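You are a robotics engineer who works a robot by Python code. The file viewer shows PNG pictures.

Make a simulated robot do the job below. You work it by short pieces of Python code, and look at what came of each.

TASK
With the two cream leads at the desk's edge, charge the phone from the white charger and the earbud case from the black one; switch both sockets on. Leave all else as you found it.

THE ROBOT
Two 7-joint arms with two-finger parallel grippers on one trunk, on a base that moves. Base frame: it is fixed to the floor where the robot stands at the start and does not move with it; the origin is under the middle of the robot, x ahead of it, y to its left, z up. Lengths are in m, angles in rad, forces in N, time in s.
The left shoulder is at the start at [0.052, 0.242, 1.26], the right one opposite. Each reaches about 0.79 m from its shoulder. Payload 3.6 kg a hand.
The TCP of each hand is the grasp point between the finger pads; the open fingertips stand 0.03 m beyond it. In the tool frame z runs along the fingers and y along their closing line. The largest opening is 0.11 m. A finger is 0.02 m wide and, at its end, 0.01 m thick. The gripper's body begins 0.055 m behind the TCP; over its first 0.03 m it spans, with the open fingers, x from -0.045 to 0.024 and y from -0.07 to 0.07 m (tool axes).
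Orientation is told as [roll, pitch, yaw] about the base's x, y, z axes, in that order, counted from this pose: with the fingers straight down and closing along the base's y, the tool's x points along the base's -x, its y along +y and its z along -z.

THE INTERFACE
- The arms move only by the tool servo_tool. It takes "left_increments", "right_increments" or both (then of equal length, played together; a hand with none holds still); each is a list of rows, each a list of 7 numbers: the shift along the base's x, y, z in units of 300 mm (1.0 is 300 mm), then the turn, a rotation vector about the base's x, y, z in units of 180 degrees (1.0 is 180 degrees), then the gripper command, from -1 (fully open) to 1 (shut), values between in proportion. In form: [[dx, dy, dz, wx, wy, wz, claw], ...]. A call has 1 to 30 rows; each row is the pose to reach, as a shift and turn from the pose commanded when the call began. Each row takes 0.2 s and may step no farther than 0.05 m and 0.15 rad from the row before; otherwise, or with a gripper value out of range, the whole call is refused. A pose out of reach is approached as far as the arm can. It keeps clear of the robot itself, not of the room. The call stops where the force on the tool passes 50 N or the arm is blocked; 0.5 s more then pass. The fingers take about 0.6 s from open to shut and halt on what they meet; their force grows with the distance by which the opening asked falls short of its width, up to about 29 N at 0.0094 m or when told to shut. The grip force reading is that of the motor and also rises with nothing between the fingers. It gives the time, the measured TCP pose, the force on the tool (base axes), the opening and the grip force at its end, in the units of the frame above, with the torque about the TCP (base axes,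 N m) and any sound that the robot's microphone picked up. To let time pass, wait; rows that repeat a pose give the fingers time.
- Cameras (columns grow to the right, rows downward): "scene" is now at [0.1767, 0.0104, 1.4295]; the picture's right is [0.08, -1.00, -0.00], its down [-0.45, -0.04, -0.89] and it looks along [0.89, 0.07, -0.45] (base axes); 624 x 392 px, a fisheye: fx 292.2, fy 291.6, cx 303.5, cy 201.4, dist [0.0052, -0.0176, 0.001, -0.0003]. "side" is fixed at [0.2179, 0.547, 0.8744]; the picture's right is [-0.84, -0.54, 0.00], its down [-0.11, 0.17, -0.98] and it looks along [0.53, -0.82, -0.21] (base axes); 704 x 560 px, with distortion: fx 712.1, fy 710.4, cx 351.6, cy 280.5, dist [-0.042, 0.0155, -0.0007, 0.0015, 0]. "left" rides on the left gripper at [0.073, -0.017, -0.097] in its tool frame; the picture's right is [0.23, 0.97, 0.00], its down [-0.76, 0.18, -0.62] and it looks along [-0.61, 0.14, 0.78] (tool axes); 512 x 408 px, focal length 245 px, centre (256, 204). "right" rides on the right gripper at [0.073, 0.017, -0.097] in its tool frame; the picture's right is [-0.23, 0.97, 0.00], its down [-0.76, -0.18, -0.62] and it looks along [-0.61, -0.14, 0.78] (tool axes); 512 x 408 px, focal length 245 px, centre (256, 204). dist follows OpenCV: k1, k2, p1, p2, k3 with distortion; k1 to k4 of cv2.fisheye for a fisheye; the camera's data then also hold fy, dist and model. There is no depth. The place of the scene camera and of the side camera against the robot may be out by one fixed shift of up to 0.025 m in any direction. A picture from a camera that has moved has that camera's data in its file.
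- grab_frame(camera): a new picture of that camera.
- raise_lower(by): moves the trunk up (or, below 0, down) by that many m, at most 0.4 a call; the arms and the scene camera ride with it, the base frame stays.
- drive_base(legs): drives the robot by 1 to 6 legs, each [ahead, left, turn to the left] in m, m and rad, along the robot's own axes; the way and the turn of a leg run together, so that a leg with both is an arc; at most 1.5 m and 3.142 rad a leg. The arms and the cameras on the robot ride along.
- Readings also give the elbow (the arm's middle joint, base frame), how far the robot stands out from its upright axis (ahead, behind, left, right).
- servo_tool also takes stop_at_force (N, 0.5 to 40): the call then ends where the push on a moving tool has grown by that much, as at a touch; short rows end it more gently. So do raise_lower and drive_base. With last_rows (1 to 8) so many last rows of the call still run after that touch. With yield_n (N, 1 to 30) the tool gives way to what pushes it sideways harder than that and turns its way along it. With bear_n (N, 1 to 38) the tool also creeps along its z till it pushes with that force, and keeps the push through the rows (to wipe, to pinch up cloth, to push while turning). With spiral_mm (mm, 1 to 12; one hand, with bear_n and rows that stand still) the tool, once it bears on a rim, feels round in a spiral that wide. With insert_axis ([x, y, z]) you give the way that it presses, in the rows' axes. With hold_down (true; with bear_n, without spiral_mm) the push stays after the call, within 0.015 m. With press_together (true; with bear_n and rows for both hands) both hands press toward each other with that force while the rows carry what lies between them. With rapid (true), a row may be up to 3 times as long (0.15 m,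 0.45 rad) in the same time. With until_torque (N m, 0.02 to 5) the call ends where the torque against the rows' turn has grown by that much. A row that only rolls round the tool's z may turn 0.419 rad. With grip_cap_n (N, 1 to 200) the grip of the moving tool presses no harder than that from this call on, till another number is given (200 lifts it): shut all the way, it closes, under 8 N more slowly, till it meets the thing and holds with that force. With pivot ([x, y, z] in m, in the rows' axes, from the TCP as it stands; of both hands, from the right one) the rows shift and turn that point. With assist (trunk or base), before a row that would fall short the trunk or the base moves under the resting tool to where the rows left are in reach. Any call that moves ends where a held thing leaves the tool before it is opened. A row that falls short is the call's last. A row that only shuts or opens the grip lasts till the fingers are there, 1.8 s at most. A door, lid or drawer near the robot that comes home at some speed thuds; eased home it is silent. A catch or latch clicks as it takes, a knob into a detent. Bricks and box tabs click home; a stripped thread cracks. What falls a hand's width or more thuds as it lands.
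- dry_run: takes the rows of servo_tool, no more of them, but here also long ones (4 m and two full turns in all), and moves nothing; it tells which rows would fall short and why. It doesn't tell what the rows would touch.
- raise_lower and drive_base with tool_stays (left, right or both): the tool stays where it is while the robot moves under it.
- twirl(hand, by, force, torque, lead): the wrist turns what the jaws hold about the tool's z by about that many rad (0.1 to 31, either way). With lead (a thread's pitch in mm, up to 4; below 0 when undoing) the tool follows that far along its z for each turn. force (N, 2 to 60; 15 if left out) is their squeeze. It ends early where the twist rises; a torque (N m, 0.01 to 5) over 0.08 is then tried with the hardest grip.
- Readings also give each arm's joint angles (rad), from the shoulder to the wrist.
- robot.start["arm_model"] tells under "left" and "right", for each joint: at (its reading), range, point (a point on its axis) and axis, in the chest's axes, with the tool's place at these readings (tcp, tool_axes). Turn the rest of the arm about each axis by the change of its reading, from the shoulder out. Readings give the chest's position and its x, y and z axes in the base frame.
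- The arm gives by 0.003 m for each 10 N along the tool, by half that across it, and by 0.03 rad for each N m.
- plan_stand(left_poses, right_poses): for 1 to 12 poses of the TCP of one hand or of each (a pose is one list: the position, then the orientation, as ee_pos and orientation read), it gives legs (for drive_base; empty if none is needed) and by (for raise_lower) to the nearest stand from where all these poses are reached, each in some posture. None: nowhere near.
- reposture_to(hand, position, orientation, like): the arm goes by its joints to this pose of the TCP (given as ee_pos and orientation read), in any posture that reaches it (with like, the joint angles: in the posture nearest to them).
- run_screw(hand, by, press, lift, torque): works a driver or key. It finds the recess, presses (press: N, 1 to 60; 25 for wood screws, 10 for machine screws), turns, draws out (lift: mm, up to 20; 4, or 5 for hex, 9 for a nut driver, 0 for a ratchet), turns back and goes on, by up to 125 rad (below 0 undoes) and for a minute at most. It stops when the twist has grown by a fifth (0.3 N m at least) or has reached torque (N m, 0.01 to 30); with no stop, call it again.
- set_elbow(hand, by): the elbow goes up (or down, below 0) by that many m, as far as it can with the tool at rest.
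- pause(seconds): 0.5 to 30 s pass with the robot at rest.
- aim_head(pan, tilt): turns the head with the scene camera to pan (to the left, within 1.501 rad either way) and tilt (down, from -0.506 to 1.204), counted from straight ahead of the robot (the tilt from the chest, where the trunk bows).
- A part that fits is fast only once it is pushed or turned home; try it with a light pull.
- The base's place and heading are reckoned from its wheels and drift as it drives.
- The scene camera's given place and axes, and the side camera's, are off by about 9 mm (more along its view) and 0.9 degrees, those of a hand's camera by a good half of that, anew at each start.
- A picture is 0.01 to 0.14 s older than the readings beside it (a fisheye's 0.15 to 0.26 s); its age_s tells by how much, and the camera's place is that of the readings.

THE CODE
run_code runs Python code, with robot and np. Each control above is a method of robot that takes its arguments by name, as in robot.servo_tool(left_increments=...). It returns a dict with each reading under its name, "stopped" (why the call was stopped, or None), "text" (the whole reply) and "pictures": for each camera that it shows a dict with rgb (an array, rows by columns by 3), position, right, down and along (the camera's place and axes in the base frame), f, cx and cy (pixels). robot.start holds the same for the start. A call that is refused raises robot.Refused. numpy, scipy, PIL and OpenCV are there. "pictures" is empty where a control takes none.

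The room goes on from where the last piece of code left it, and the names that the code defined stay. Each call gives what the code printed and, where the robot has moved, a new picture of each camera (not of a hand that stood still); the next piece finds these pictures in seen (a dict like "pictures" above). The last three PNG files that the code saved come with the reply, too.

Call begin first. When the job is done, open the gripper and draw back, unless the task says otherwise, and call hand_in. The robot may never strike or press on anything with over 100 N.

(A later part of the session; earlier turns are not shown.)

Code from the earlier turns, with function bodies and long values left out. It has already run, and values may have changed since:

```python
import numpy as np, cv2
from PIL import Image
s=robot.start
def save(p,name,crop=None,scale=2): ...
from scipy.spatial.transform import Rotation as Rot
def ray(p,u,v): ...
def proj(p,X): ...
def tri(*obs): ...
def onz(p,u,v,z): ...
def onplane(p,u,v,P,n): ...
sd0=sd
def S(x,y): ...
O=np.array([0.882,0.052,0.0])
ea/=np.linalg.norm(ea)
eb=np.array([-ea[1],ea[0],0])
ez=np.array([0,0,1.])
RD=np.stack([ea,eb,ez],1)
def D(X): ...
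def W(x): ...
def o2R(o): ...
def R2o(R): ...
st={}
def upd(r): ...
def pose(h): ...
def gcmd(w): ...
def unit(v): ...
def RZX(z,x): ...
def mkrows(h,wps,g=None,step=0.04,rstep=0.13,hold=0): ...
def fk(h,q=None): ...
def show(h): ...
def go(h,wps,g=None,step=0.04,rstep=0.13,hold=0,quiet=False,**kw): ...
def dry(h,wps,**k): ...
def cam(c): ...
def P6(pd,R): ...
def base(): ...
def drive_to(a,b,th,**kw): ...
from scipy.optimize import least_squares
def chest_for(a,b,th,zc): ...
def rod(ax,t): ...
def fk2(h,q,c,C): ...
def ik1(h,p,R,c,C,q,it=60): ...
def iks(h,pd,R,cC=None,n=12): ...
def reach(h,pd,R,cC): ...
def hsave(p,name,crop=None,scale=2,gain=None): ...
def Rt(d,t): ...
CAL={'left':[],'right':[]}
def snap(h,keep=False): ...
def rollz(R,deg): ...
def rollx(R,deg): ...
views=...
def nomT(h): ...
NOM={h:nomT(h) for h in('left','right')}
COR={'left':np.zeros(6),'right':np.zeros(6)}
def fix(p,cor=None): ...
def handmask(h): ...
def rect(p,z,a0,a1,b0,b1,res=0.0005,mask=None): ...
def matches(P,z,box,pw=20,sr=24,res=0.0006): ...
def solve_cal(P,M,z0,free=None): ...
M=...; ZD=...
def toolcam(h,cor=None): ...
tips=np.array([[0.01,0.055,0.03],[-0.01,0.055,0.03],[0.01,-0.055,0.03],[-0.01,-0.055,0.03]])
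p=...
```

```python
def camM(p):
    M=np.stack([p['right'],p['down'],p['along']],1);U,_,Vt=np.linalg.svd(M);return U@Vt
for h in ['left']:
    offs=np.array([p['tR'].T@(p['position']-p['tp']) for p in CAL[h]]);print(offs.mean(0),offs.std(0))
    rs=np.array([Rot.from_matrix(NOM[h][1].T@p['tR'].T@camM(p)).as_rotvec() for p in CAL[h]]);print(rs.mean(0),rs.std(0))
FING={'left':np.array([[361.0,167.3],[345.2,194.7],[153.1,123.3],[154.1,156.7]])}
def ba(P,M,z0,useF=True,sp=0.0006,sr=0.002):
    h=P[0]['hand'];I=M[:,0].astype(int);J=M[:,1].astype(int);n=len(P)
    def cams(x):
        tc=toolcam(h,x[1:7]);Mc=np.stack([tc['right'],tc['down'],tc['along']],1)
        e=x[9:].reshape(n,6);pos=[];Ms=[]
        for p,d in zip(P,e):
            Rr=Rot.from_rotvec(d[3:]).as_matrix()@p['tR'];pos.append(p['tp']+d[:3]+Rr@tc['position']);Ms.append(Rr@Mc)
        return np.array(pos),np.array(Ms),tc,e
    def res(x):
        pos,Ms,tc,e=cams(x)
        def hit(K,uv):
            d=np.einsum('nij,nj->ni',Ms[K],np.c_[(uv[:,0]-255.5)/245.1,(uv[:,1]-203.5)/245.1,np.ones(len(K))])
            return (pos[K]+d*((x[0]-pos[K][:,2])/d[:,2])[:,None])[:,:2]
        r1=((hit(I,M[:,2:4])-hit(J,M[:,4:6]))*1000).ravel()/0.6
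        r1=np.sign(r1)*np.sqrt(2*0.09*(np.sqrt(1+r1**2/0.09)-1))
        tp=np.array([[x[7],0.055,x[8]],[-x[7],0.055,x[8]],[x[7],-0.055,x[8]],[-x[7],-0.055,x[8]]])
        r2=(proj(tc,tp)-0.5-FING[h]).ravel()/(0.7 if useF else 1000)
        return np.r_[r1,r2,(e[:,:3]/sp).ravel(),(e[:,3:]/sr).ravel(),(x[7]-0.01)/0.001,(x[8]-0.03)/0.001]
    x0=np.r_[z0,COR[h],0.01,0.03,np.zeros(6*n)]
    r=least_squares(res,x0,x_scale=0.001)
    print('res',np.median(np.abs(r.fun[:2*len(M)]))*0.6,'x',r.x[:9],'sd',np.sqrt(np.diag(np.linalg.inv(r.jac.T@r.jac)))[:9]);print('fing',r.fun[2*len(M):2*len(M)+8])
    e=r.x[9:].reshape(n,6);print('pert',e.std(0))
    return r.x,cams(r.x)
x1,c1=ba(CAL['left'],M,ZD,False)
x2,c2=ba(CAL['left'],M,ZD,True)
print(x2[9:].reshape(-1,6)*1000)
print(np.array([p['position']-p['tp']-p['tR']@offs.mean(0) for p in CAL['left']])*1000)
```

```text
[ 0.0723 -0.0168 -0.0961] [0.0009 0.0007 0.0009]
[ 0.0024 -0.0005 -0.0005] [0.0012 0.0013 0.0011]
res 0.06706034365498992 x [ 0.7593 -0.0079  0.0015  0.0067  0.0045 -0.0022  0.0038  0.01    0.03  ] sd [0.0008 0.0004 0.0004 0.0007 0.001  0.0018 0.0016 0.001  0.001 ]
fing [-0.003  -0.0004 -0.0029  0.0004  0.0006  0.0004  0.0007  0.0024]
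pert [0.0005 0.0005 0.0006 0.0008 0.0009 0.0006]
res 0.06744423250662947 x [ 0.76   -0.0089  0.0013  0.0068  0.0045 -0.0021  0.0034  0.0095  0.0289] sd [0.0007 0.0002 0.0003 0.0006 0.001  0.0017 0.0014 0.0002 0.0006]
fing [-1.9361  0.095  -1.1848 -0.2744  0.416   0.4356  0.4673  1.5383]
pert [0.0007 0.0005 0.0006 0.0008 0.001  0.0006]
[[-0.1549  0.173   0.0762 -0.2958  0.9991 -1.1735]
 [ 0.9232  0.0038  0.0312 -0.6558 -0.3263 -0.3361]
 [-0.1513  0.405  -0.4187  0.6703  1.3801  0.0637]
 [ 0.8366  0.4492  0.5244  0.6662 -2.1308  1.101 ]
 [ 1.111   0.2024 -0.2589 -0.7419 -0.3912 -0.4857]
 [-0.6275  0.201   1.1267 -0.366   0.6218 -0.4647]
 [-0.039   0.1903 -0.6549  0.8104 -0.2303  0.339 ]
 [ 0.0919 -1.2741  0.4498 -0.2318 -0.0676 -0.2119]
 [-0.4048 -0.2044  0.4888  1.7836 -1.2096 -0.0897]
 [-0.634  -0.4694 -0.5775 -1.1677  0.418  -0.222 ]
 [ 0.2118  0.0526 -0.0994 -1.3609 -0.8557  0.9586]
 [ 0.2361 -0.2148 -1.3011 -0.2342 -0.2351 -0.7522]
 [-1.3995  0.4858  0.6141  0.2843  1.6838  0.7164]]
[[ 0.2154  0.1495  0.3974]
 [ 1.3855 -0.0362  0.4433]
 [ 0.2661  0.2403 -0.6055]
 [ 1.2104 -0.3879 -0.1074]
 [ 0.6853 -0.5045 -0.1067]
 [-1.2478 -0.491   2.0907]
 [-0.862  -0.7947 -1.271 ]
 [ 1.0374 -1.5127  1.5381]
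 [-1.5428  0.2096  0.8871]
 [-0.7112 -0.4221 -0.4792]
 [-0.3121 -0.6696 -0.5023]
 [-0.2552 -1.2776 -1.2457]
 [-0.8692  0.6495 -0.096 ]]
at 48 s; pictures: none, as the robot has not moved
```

```python
COR['left']=x2[1:7].copy();ZD=0.760
OFFN={'left':offs.mean(0),'right':offs.mean(0)*[1,-1,1]}
def withpose(p,pos,Mx):
    q=dict(p);q['position']=pos;q['right'],q['down'],q['along']=Mx.T;q['cx']=255.5;q['cy']=203.5;return q
def fix(p,cor=None):
    h=p['hand'];tc=toolcam(h,cor);Mc=np.stack([tc['right'],tc['down'],tc['along']],1)
    tp=(p['tp']+p['position']-p['tR']@OFFN[h])/2
    q=withpose(p,tp+p['tR']@tc['position'],p['tR']@Mc);q['tcp']=tp;return q
BL=[withpose(p,c2[0][i],c2[1][i]) for i,p in enumerate(CAL['left'])]
def topview(p,z,ca,cb,half=0.025,res=0.0001,grid=0.005):
    im=rect(p,z,ca-half,ca+half,cb-half,cb+half,res=res).copy()
    n=im.shape[0]
    for k in np.arange(np.ceil((ca-half)/grid),(ca+half)/grid):
        x=int(round((k*grid-ca+half)/res));cv2.line(im,(x,0),(x,8),(255,0,0),1)
        if k%2==0: cv2.putText(im,'%d'%round(k*grid*1000),(x-12,22),0,0.4,(255,0,0),1)
    for k in np.arange(np.ceil((cb-half)/grid),(cb+half)/grid):
        y=int(round((cb+half-k*grid)/res));cv2.line(im,(0,y),(8,y),(255,0,0),1)
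        if k%2==0: cv2.putText(im,'%d'%round(k*grid*1000),(10,y+4),0,0.4,(255,0,0),1)
    return im
ims=[topview(BL[i],ZD+0.006,0.165,0.175) for i in (0,5,9,12)]
Image.fromarray(np.vstack([np.hstack(ims[:2]),np.hstack(ims[2:])])).save('a.png')
ims=[topview(BL[i],ZD+0.008,0.11,0.29,half=0.1,res=0.0004,grid=0.01) for i in (0,10,11,1)]
Image.fromarray(np.vstack([np.hstack(ims[:2]),np.hstack(ims[2:])])).save('b.png')
```

```text
at 48 s; pictures: a.png, b.png
```

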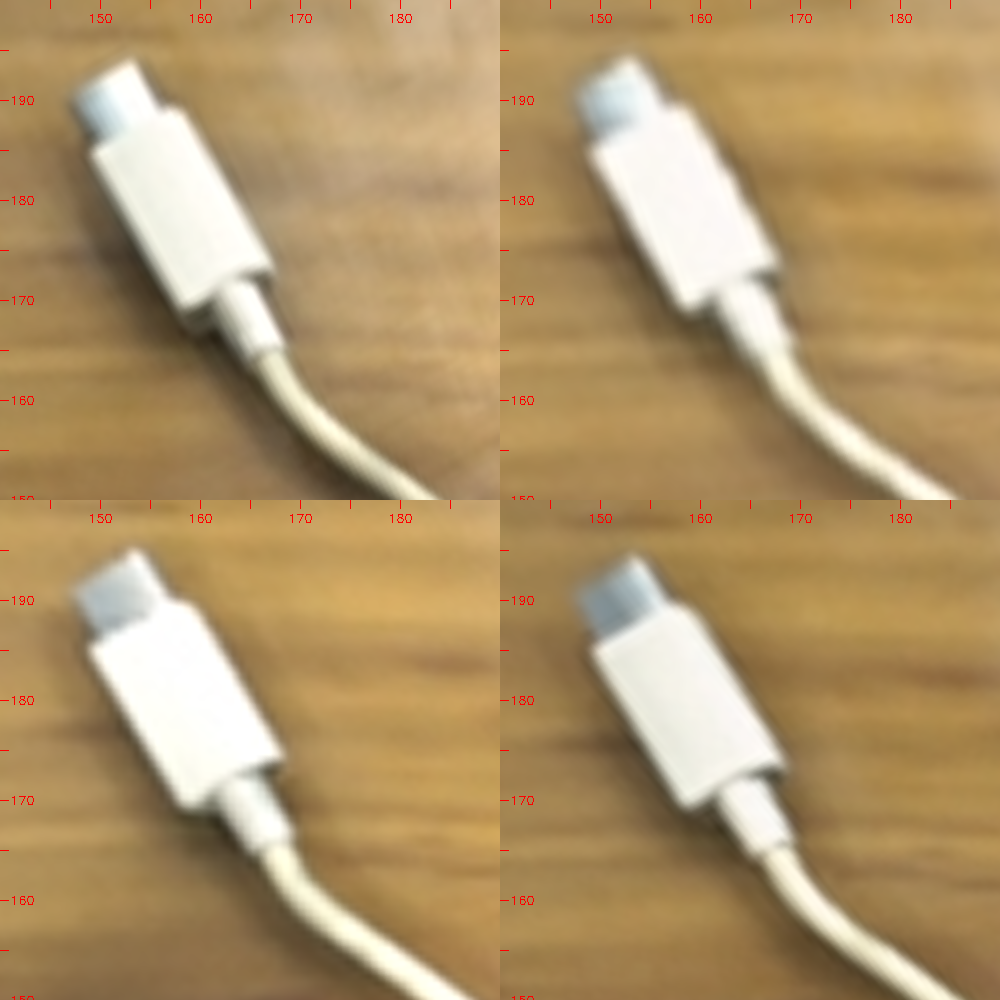

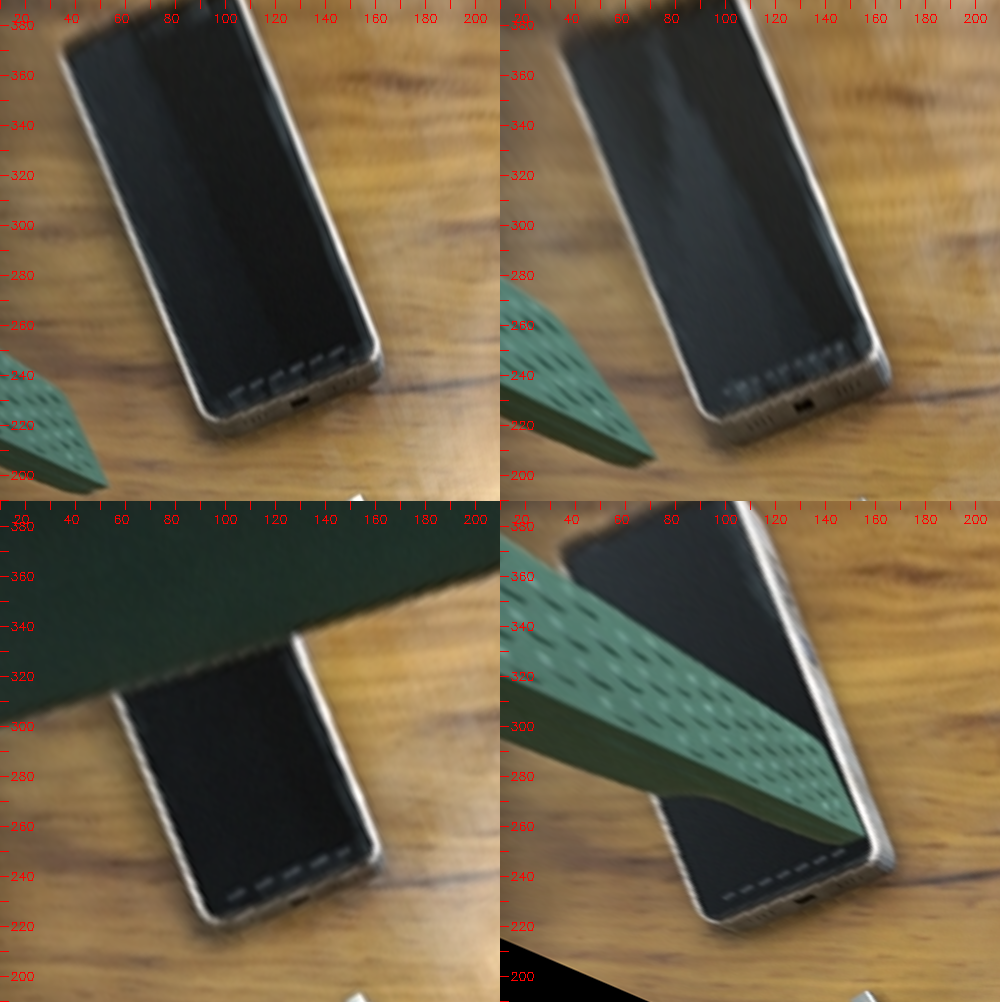

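```python
p=s['pictures']['left'];print(proj(sd0,p['position']),proj(sd0,s['left_ee_pos']))
dph=unit([-0.36,0.933,0])
portP=np.array([0.128,0.2335,ZD+0.0045])
def campose(h,cd,R):
    "TCP (base) so that the camera sits at desk point cd"
    return W(cd)-R@toolcam(h)['position']
R=Rt(dph,60)
cd=portP-dph*0.085+[0,0,0.045]
tp=campose('left',cd,R);print(D(tp),D(tp-0.19*R[:,2]))
go('left',[(W([0.16,0.17,0.88]),Rt(dph,25))],quiet=True)
go('left',[(tp+[0,0,0.03],R)],hold=1)
```

```text
[343.929  122.0123] [250.1971 255.0473]
[0.1041 0.2499 0.8197] [0.1633 0.0964 0.9147]
left D [0.1058 0.2512 0.8507] z [-0.3123  0.8066 -0.5019] x [ 0.1823 -0.4676 -0.8649] w 0.1101 gf 0.0 F [-0.4202 -0.0585  0.7   ] elbow [ 0.1425 -0.1904  0.9821] wrist [0.1665 0.0974 0.9462] q [1.203, 0.031, -1.225, 0.993, 0.375, -0.792, 1.134]
at 51 s; pictures: scene, left, side
```

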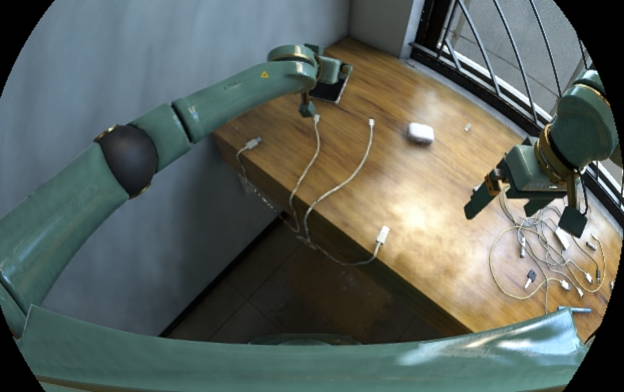

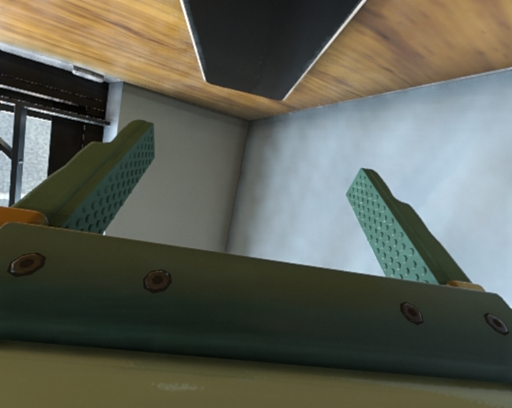

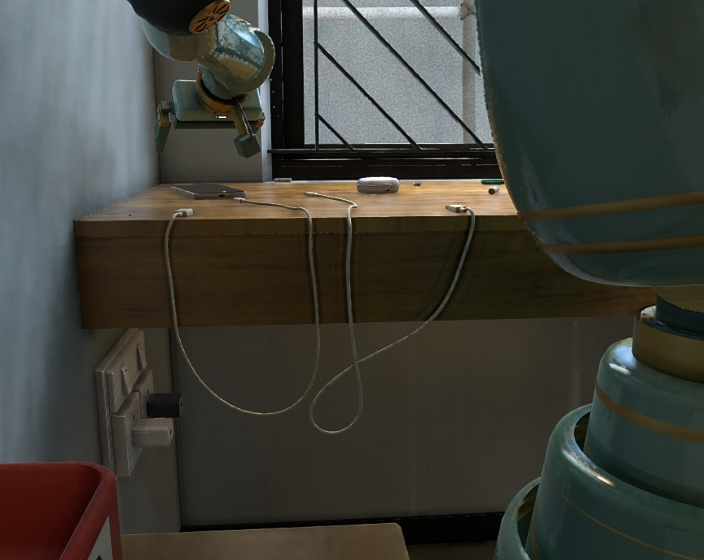

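```python
p=fix(snap('left'))
print([D(onz(p,u,v,ZD)) for u,v in [(249,120),(380,94),(505,69)]])
R=Rt(dph,55)
cd=portP-dph*0.072+[0,0,0.040]
tp=campose('left',cd,R);print(D(tp))
go('left',[(tp,R)],hold=1,step=0.015,stop_at_force=5)
Lp=snap('left',1);u,v=proj(fix(Lp),W(portP));print(u,v)
hsave(Lp,'a.png',(int(511-u-50),max(0,int(407-v-30)),int(511-u+50),int(407-v+30)),10,gain=2.0)
```

```text
[array([-0.0127,  0.5406,  0.76  ]), array([-0.0136,  0.2988,  0.76  ]), array([-0.0136,  0.2233,  0.76  ])]
[0.0992 0.2624 0.8051]
left D [0.1003 0.2631 0.8039] z [-0.296   0.7645 -0.5727] x [ 0.2016 -0.536  -0.8198] w 0.1101 gf 0.1 F [ 0.1809  0.2394 -0.1   ] elbow [ 0.176  -0.1584  0.9938] wrist [0.1573 0.118  0.9133] q [1.236, -0.113, -1.271, 0.634, 0.473, -0.604, 0.967]
251.50505359174412 52.86197572493336
at 53 s; pictures: scene, left, side, a.png
```

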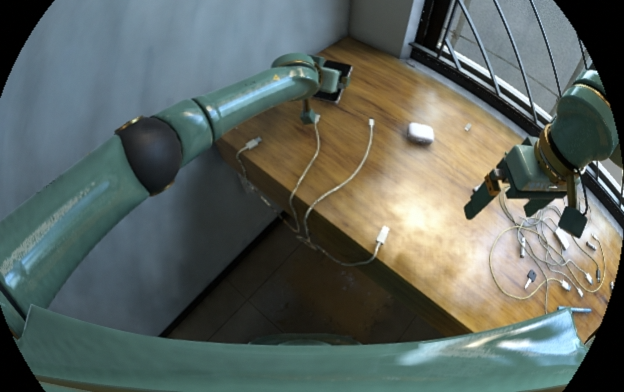

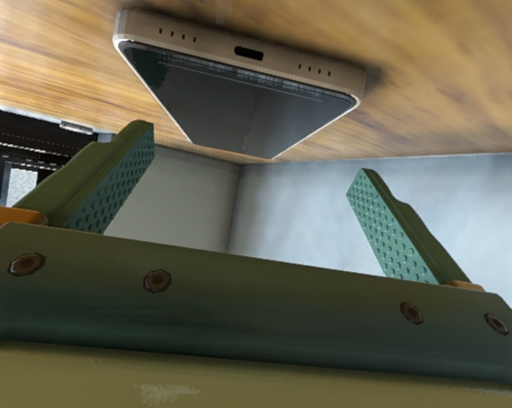

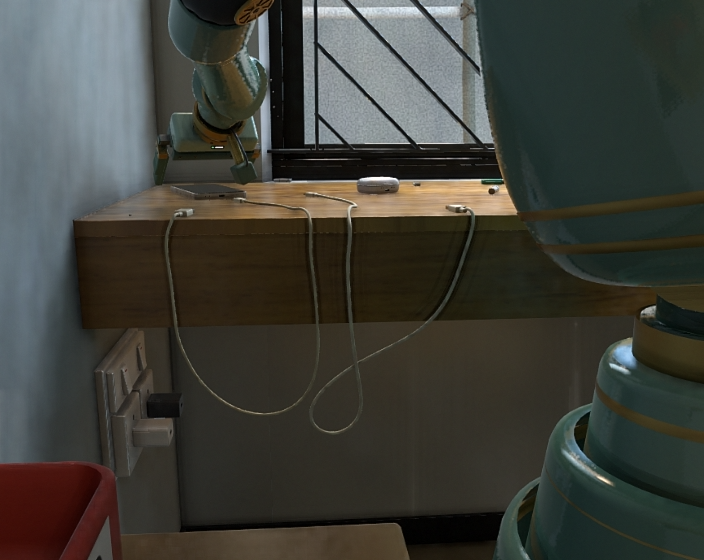

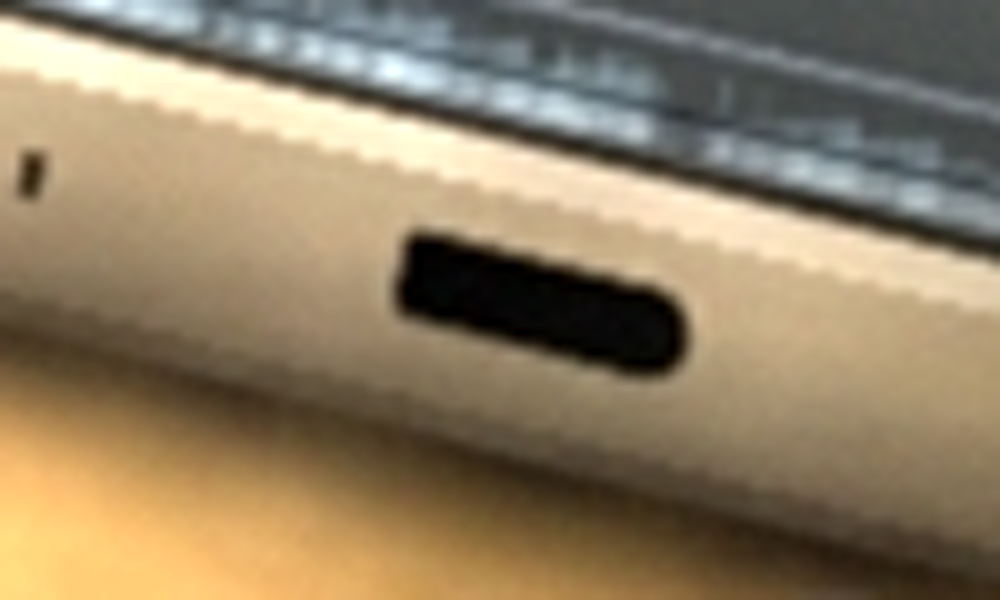

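```python
def zoom(p,Xd,name,hw=50,hh=40,sc=10,gain=None):
    u,v=proj(fix(p),W(Xd));u=511-u;v=407-v
    x0=int(np.clip(u-hw,0,512-2*hw));y0=int(np.clip(v-hh,0,408-2*hh))
    hsave(p,name,(x0,y0,x0+2*hw,y0+2*hh),sc,gain);return x0,y0
dA=unit([-0.5,0.866,0]);tipA=np.array([0.152,0.190,ZD+0.003])
R=Rt(dA,48)
go('left',[(W([0.11,0.25,0.83]),None),(campose('left',tipA-dA*0.06+[0,0,0.058],R),R)],hold=1,step=0.02,stop_at_force=5)
LA=snap('left',1);zoom(LA,tipA-dA*0.005,'a.png')
tb=D(onz(BL[1],511-156-475/5,407-170-548/5,ZD+0.004));print(tb)
tipB=tb.copy();dB=unit([-0.4,0.9,0]);R=Rt(dB,48)
go('left',[(W([0.2,0.24,0.85]),None),(campose('left',tipB-dB*0.062+[0,0,0.058],R),R)],hold=1,step=0.02,stop_at_force=5)
LB=snap('left',1);zoom(LB,tipB-dB*0.008,'b.png')
```

```text
left D [0.113  0.2226 0.8086] z [-0.3724  0.6448 -0.6675] x [ 0.3338 -0.578  -0.7446] w 0.1101 gf 0.1 F [-0.6596  0.1224 -0.2   ] elbow [ 0.1538 -0.1861  0.9715] wrist [0.1847 0.0999 0.9352] q [1.175, -0.005, -1.218, 0.984, 0.531, -1.072, 1.243]
[0.2489 0.2643 0.764 ]
left D [0.2111 0.2888 0.8151] z [-0.3108  0.6737 -0.6704] x [ 0.2866 -0.6061 -0.742 ] w 0.1101 gf 0.0 F [-0.3599  0.0213 -0.2   ] elbow [ 0.2573 -0.1178  1.023 ] wrist [0.2711 0.1613 0.9433] q [1.311, -0.412, -1.393, 0.431, 0.623, -0.827, 1.166]
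at 63 s; pictures: scene, left, side, a.png, b.png
```

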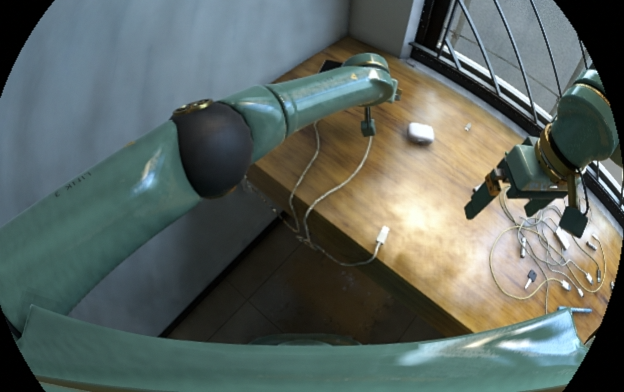

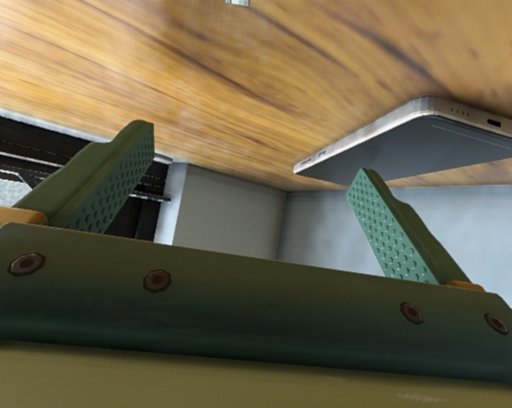

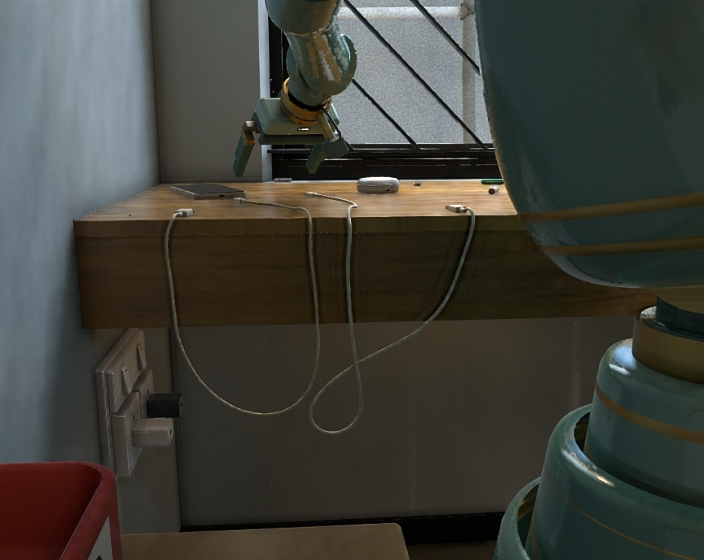

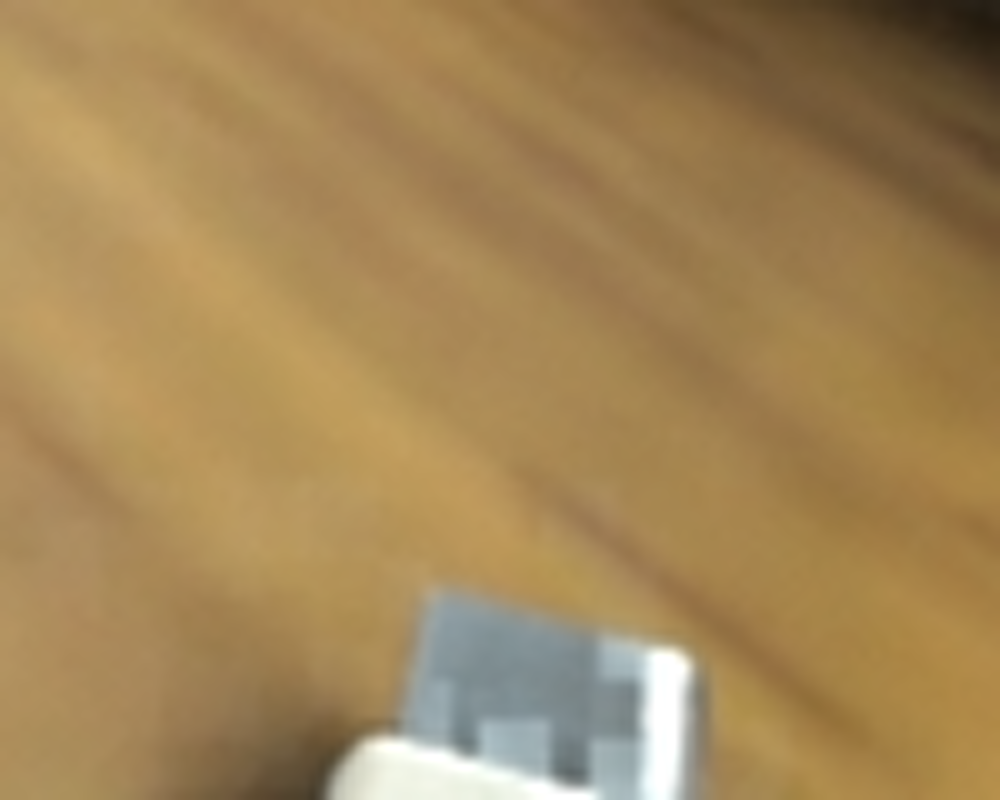

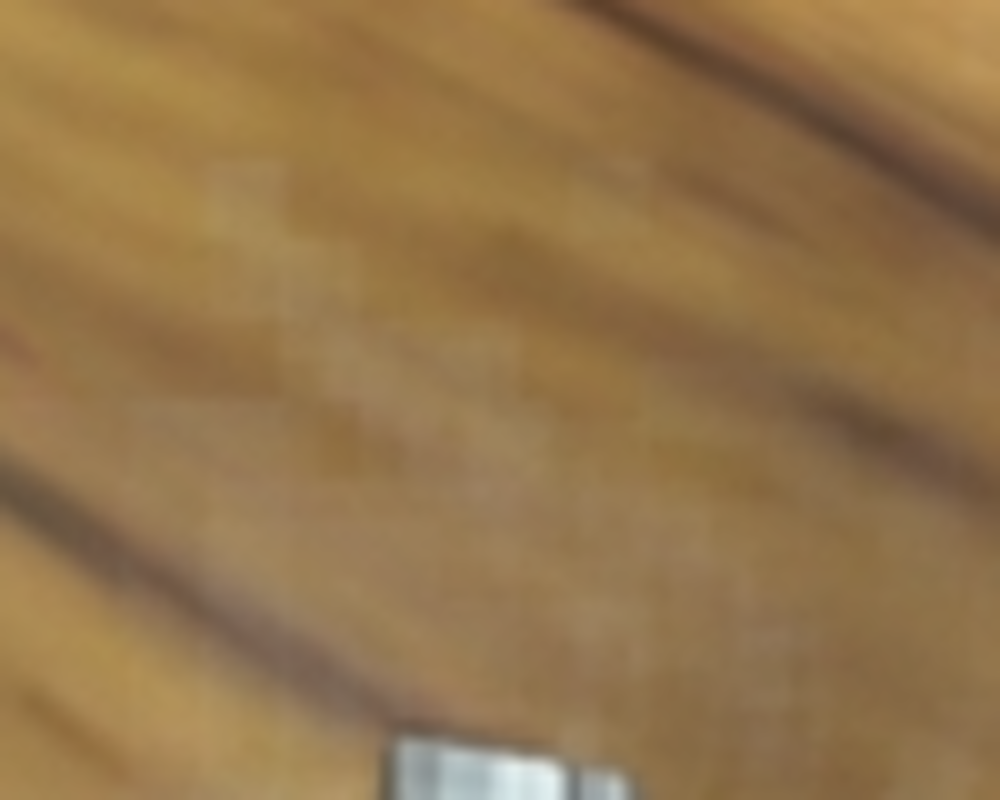

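```python
go('left',[(pose('left')[0]+RD@(-dB*0.028)+[0,0,0.0],None)],hold=1,quiet=True)
LB=snap('left',1);zoom(LB,tipB-dB*0.008,'a.png')
im1=topview(fix(LB),ZD+0.004,tipB[0]+0.004,tipB[1]-0.01);im2=topview(fix(LA),ZD+0.004,0.156,0.18)
Image.fromarray(np.hstack([im2,im1])).save('b.png')
go('left',[(W([0.24,0.24,0.86]),None)],quiet=True)
r=upd(robot.raise_lower(by=-0.05,tool_stays='both'));base();show('left');show('right')
print([D(onz(BL[2],511-156-x/5,407-170-y/5,ZD+z)) for x,y,z in [(680,855,0.006),(630,785,0.014),(765,795,0.014)]])
```

```text
Traceback (most recent call last):
  File "code23", line 5, in <module>
    Image.fromarray(np.hstack([im2,im1])).save('b.png')
                    ~~~~~~~~~^^^^^^^^^^^
ValueError: all the input array dimensions except for the concatenation axis must match exactly, but along dimension 0, the array at index 0 has size 500 and the array at index 1 has size 501
at 64 s; pictures: scene, left, side, a.png
```

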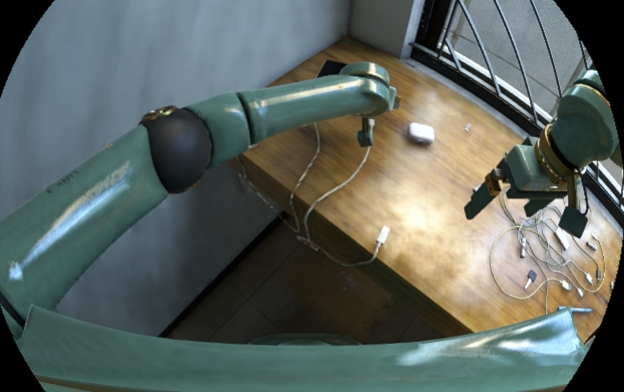

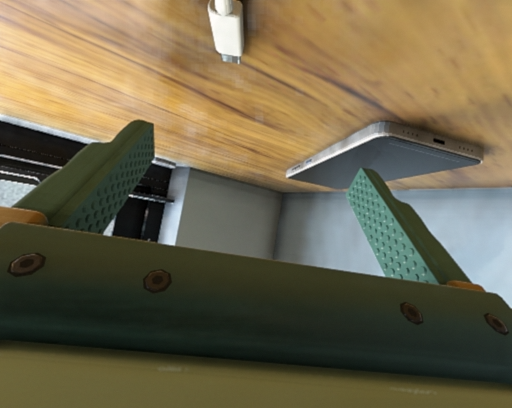

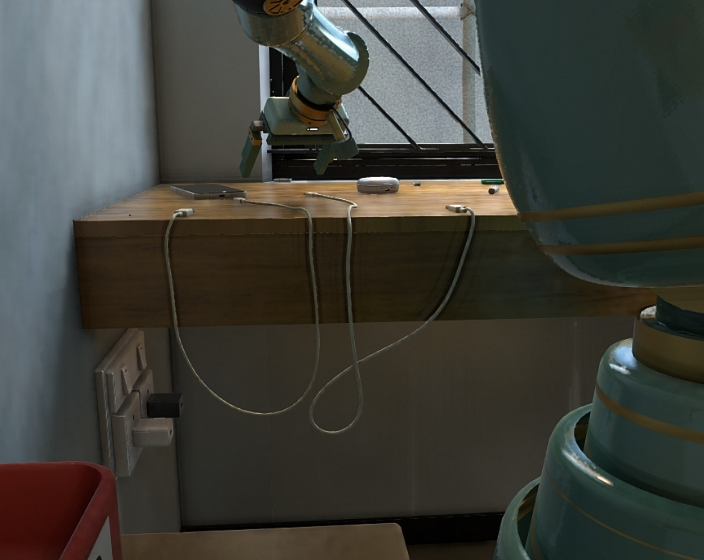

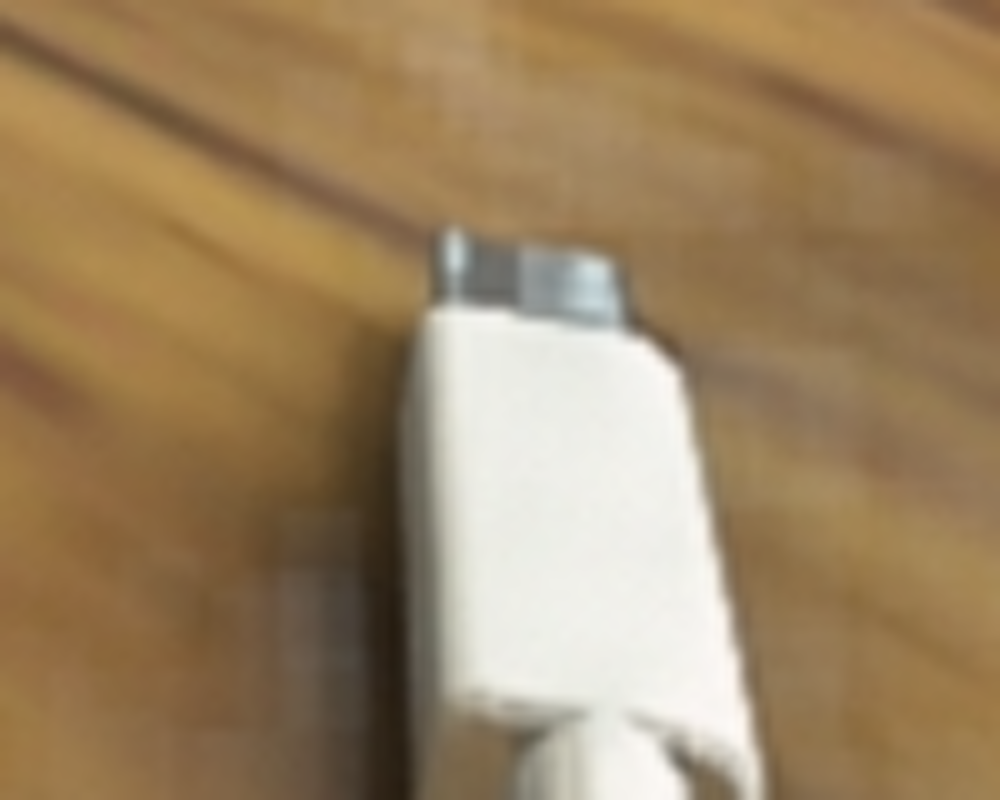

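```python
def tile(ims,name,cols=2):
    h=min(i.shape[0] for i in ims);w=min(i.shape[1] for i in ims);ims=[i[:h,:w] for i in ims]
    while len(ims)%cols: ims.append(np.zeros_like(ims[0]))
    Image.fromarray(np.vstack([np.hstack(ims[k:k+cols]) for k in range(0,len(ims),cols)])).save(name)
tile([im2,im1,topview(BL[1],ZD+0.006,tipB[0]+0.004,tipB[1]-0.01),topview(BL[2],ZD+0.006,tipB[0]+0.004,tipB[1]-0.01)],'b.png')
go('left',[(W([0.24,0.24,0.86]),None)],quiet=True)
r=upd(robot.raise_lower(by=-0.05,tool_stays='both'));base();show('left');show('right')
print([D(onz(BL[2],511-156-x/5,407-170-y/5,ZD+z)) for x,y,z in [(680,855,0.006),(630,785,0.014),(765,795,0.014)]])
```

```text
base D [ 0.5469 -0.3139] head [-0.6592  0.752 ] th -0.204 out [0.661, 0.313, 0.301, 0.605] chest [ 0.5019 -0.2573  1.1382]
left D [0.2387 0.2383 0.8642] z [-0.3114  0.672  -0.6719] x [ 0.2866 -0.6077 -0.7406] w 0.1101 gf 0.0 F [-0.7588  0.3227 -0.5   ] elbow [ 0.1758 -0.1494  1.0055] wrist [0.2985 0.1103 0.9921] q [1.314, -0.122, -1.419, 1.169, 0.721, -1.344, 1.518]
right D [0.5536 0.1284 0.9293] z [ 0.0007  0.0007 -1.    ] x [ 0.6622 -0.7494  0.    ] w 0.1099 gf 0.0 F [0.2819 0.539  0.4   ] elbow [0.8379 0.1806 1.1277] wrist [0.5537 0.1284 1.1197] q [1.723, 1.379, -1.592, 2.512, -2.222, 1.868, -2.602]
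[array([0.3713, 0.2779, 0.766 ]), array([0.3648, 0.2751, 0.774 ]), array([0.3784, 0.2831, 0.774 ])]
at 66 s; pictures: scene, left, side, b.png
```

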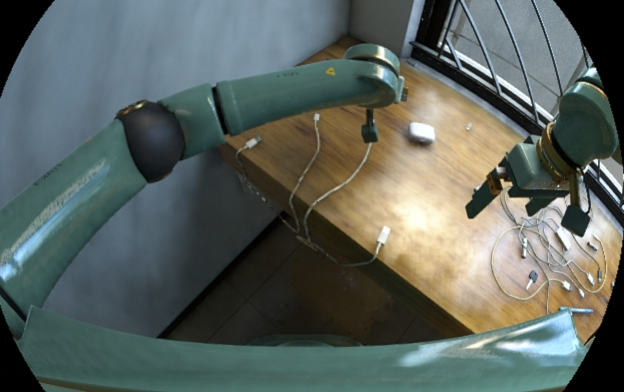

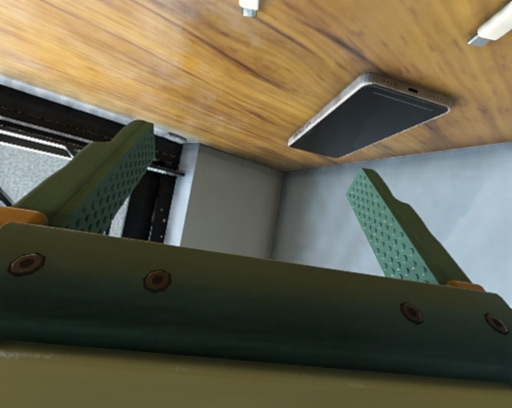

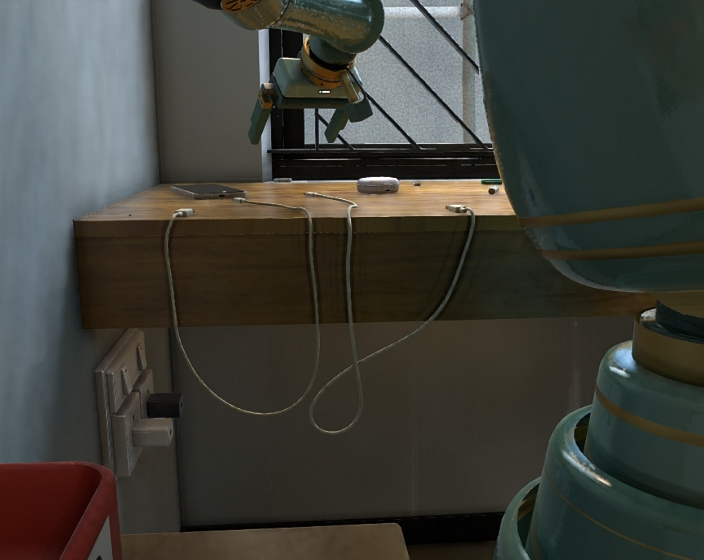

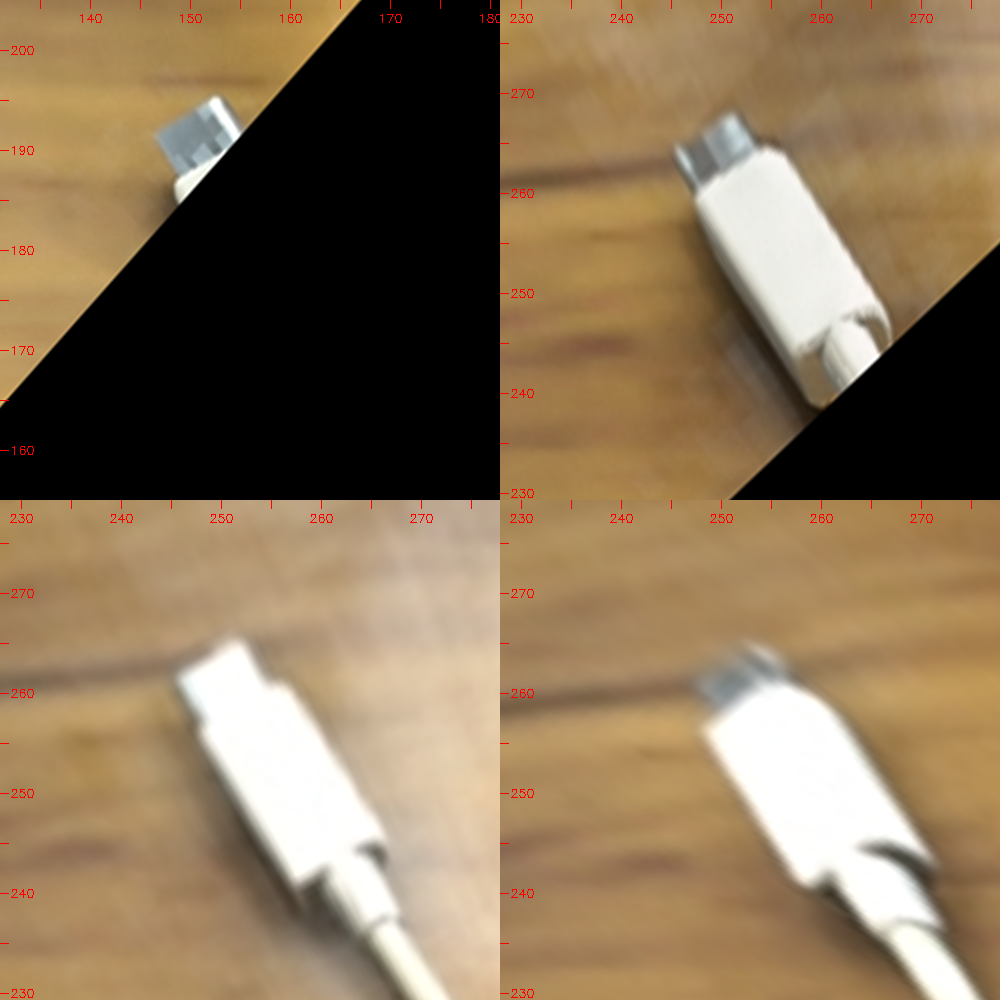

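```python
go('right',[(W([0.58,0.27,0.91]),None)])
r=upd(robot.raise_lower(by=-0.05,tool_stays='both'));print(r['stopped']);base();show('left');show('right')
dC=unit([-0.5,0.866,0]);portC=np.array([0.3713,0.2779,0.766])
R=Rt(dC,55);tp=campose('left',portC-dC*0.085+[0,0,0.052],R);print(D(tp))
go('left',[(tp+[0,0,0.035],R)],hold=1)
go('left',[(tp,R)],hold=1,step=0.015,stop_at_force=5)
LC=snap('left',1);zoom(LC,portC,'a.png',gain=2.0)
```

```text
right D [0.5808 0.2698 0.9074] z [ 0.0002 -0.0092 -1.    ] x [ 0.6636 -0.748   0.007 ] w 0.1099 gf 0.0 F [-0.1827 -0.7393 -1.3   ] elbow [0.8435 0.1723 1.1659] wrist [0.5815 0.2718 1.0971] q [2.396, 1.374, -2.403, 2.026, -2.021, 1.592, -3.014]
None
base D [ 0.5469 -0.3139] head [-0.6592  0.752 ] th -0.204 out [0.661, 0.313, 0.301, 0.615] chest [ 0.4991 -0.2541  1.1282]
left D [0.2398 0.2383 0.8647] z [-0.3114  0.672  -0.6719] x [ 0.2866 -0.6077 -0.7406] w 0.1101 gf 0.0 F [-0.3014 -0.3989 -0.3   ] elbow [ 0.1694 -0.148   0.9947] wrist [0.2987 0.1102 0.9927] q [1.332, -0.113, -1.405, 1.211, 0.742, -1.391, 1.531]
right D [0.5804 0.2693 0.9064] z [ 0.0048 -0.0024 -1.    ] x [ 0.6607 -0.7507  0.005 ] w 0.1099 gf 0.1 F [ 0.4379 -0.5816 -0.9   ] elbow [0.8454 0.1736 1.1663] wrist [0.5799 0.2696 1.098 ] q [2.588, 1.354, -2.569, 2.051, -1.99, 1.585, -3.004]
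[0.3449 0.2908 0.8186]
left D [0.3137 0.2765 0.8561] z [-0.3816  0.7023 -0.601 ] x [ 0.2922 -0.5252 -0.7992] w 0.1101 gf 0.1 F [-0.1596  0.1206 -0.3   ] elbow [ 0.2536 -0.1133  1.0014] wrist [0.3862 0.1402 0.9695] q [1.321, -0.41, -1.484, 0.881, 0.567, -1.337, 1.684]
left D [0.3135 0.2767 0.8556] z [-0.3834  0.7006 -0.6018] x [ 0.2915 -0.5265 -0.7986] w 0.1101 gf 0.1 F [ 0.5018  0.4982 -0.3   ] elbow [ 0.2529 -0.1102  1.0114] wrist [0.3862 0.1403 0.9696] q [1.363, -0.408, -1.555, 0.88, 0.627, -1.323, 1.724]
at 70 s; pictures: scene, right, left, side, a.png
```

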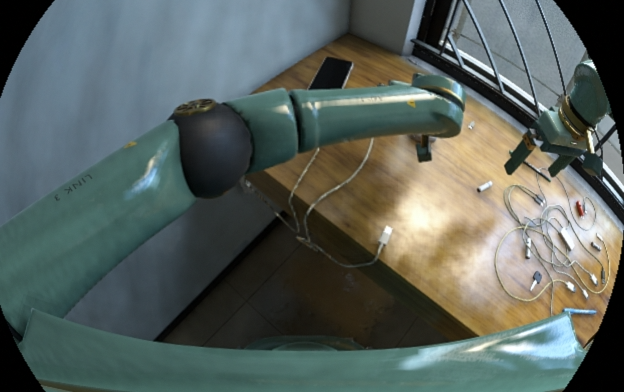

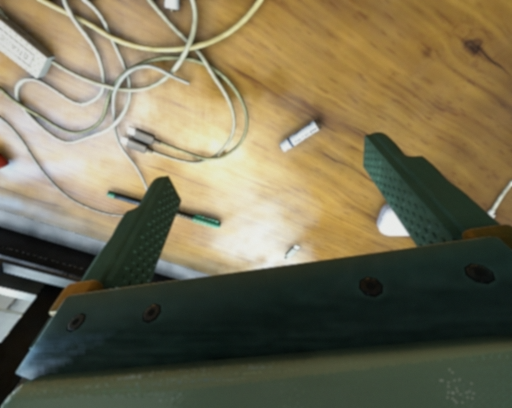

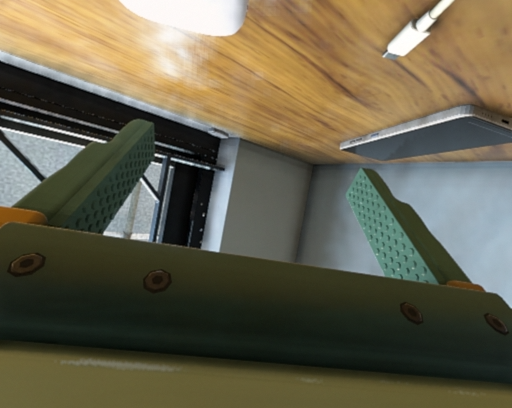

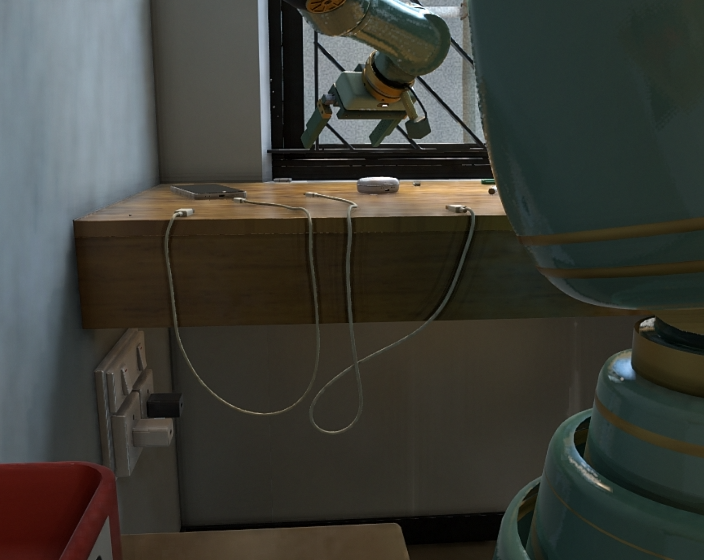

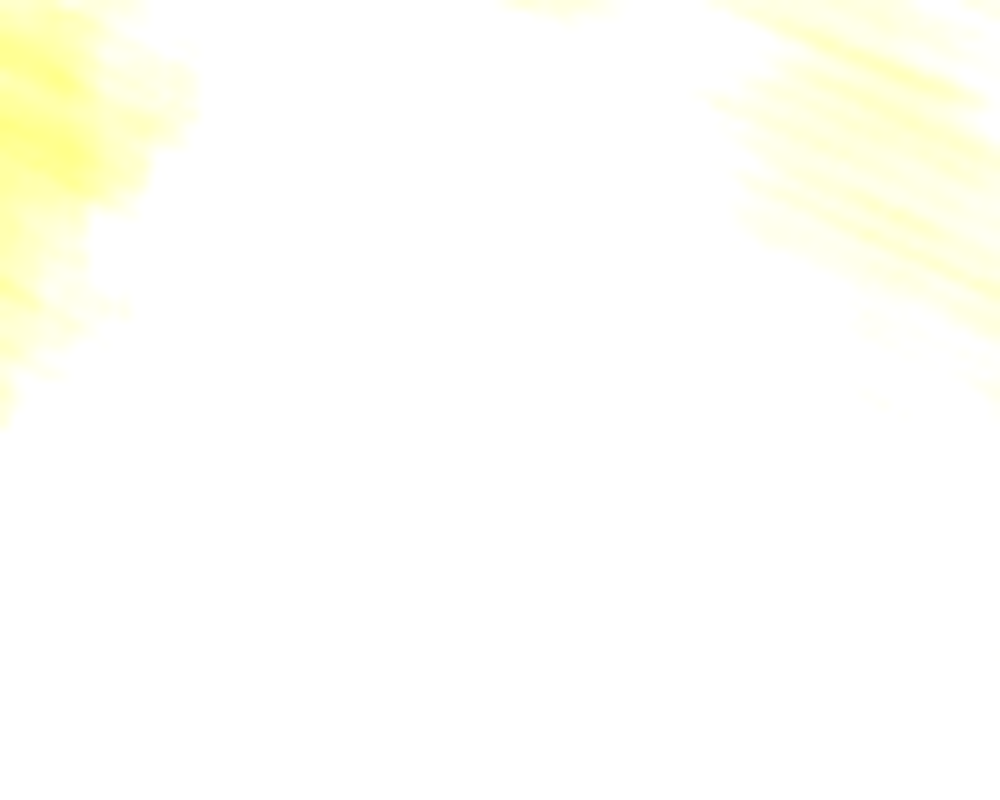

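```python
go('left',[(W([0.24,0.12,0.90]),Rt(dph,25))])
cC=chest_for(0.50,-0.28,-0.2,1.12)
for nm,R in [('camdown',RZX([-0.7,0.1,-0.7],[1,-0.1,0])),('camup',RZX([-0.7,0.1,-0.7],[-1,0.1,0])),('camnear',RZX([-0.7,0.1,-0.7],[-0.1,-1,0])),('camfar',RZX([-0.7,0.1,-0.7],[0.1,1,0]))]:
    print(nm)
    for q,e,w,m,k in iks('right',[0.115,0.335,0.795],R,cC,n=8): print('  ',q.round(2),e,round(m,2))
print('left')
for t in (0,15,30):
  for q,e,w,m,k in iks('left',[0.14,0.205,0.79],Rt(dph,t),cC,n=6): print(t,'  ',q.round(2),e,round(m,2))
```

```text
left D [0.2423 0.1158 0.9003] z [-0.1529  0.4005 -0.9035] x [ 0.3222 -0.8441 -0.4287] w 0.1101 gf 0.0 F [-0.0603 -0.0798  0.6   ] elbow [ 0.1001 -0.1863  1.0161] wrist [0.2712 0.04   1.0712] q [1.403, 0.129, -1.306, 1.682, 1.452, -1.944, 1.681]
camdown
   [ 1.27  0.4  -1.21  1.03 -2.09  0.77  2.67] [0.515  0.2138 0.9786] 0.34
   [ 0.96  0.07 -0.28  1.03 -2.83  1.24  2.16] [0.4748 0.1364 0.9073] 0.03
   [ 0.96  0.07 -0.27  1.03  0.99 -1.25 -0.3 ] [0.4738 0.135  0.9067] 0.47
camup
   [ 1.74  0.32 -2.26  1.02 -0.82  0.22 -0.62] [0.4764 0.2295 1.0849] 0.3
   [ 1.   -0.31  0.47  1.03  2.83  1.44 -1.48] [0.4023 0.0707 0.9223] 0.03
   [ 1.44  0.43 -1.58  1.03 -1.8   0.58 -0.36] [0.5106 0.2284 1.0158] 0.83
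   [ 1.82  0.25 -2.49  1.03  0.06  0.17 -1.28] [0.458  0.2209 1.1048] 0.08
   [ 1.21  0.38 -1.08  1.03 -2.2   0.84 -0.53] [0.5141 0.2057 0.9649] 0.67
   [ 1.04 -0.37  0.62  1.03  0.42 -1.44  2.41] [0.3893 0.0631 0.9329] 0.03
camnear
   [ 1.63  0.39 -2.    1.03 -1.36  0.35 -1.89] [0.4937 0.2337 1.0594] 0.57
   [ 1.12  0.32 -0.86  1.03 -2.36  0.96 -2.18] [0.5091 0.1904 0.9447] 0.5
   [ 1.16  0.35 -0.96  1.03 -2.29  0.91 -2.13] [0.5118 0.1977 0.9536] 0.58
   [ 1.   -0.31  0.46  1.03  0.52 -1.44  0.95] [0.4032 0.0712 0.9215] 0.1
   [ 0.94 -0.14  0.12  1.03  0.75 -1.38  1.13] [0.4368 0.0968 0.9055] 0.26
   [ 1.43  0.43 -1.57  1.03  1.63 -0.58  1.54] [0.5108 0.2282 1.015 ] 0.83
   [ 1.78  0.28 -2.38  1.03  2.83 -0.18  0.78] [0.4668 0.2255 1.0961] 0.03
   [ 0.96  0.07 -0.28  1.03 -2.83  1.24 -2.52] [0.4748 0.1364 0.9073] 0.03
camfar
   [ 0.97 -0.24  0.32  1.03  0.62 -1.42 -2.11] [0.4172 0.0809 0.913 ] 0.16
   [ 1.36  0.42 -1.42  1.03 -1.93  0.66  1.2 ] [0.5137 0.2235 1.0002] 0.83
   [ 1.83 -0.37  2.54  1.03  1.79  0.89 -0.6 ] [0.3484 0.1115 1.1077] 0.03
   [ 1.7   0.35 -2.16  1.03 -1.08  0.26  1.14] [0.4836 0.2319 1.0758] 0.4
   [ 0.96  0.07 -0.28  1.03 -2.83  1.24  0.62] [0.4747 0.1364 0.9074] 0.03
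left
0    [ 1.45 -0.34 -1.25  0.38  1.59 -1.73  0.88] [ 0.1714 -0.0785  1.0325] 0.07
0    [ 1.42 -0.35 -1.06  0.38 -2.83  1.77  2.92] [ 0.175  -0.0787  1.0282] 0.04
0    [ 1.44 -0.34 -1.18  0.38  1.53 -1.74  0.88] [ 0.1723 -0.0787  1.0309] 0.06
15    [ 1.32 -0.07 -1.26  1.    1.33 -1.64  1.14] [ 0.1068 -0.1257  0.9853] 0.33
15    [ 0.98 -0.37 -0.42  1.    0.61 -1.91  0.82] [ 0.2045 -0.123   0.9282] 0.03
15    [ 1.3  -0.07 -1.23  1.    1.32 -1.66  1.14] [ 0.1082 -0.1263  0.9826] 0.33
15    [ 1.83 -0.17 -2.28  1.    2.1  -0.96  1.04] [ 0.111  -0.0905  1.1128] 0.23
30    [ 1.21  0.05 -1.27  1.27  1.01 -1.49  1.24] [ 0.0865 -0.1597  0.955 ] 0.45
30    [ 1.33  0.08 -1.44  1.27 -2.83  1.39 -2.62] [ 0.0718 -0.153   0.9819] 0.03
30    [ 1.63  0.05 -1.9   1.27 -2.43  1.09 -2.27] [ 0.0617 -0.129   1.0591] 0.43
30    [ 1.47  0.08 -1.65  1.27  1.19 -1.26  1.39] [ 0.0617 -0.1432  1.0167] 0.48
at 72 s; pictures: scene, left, side
```

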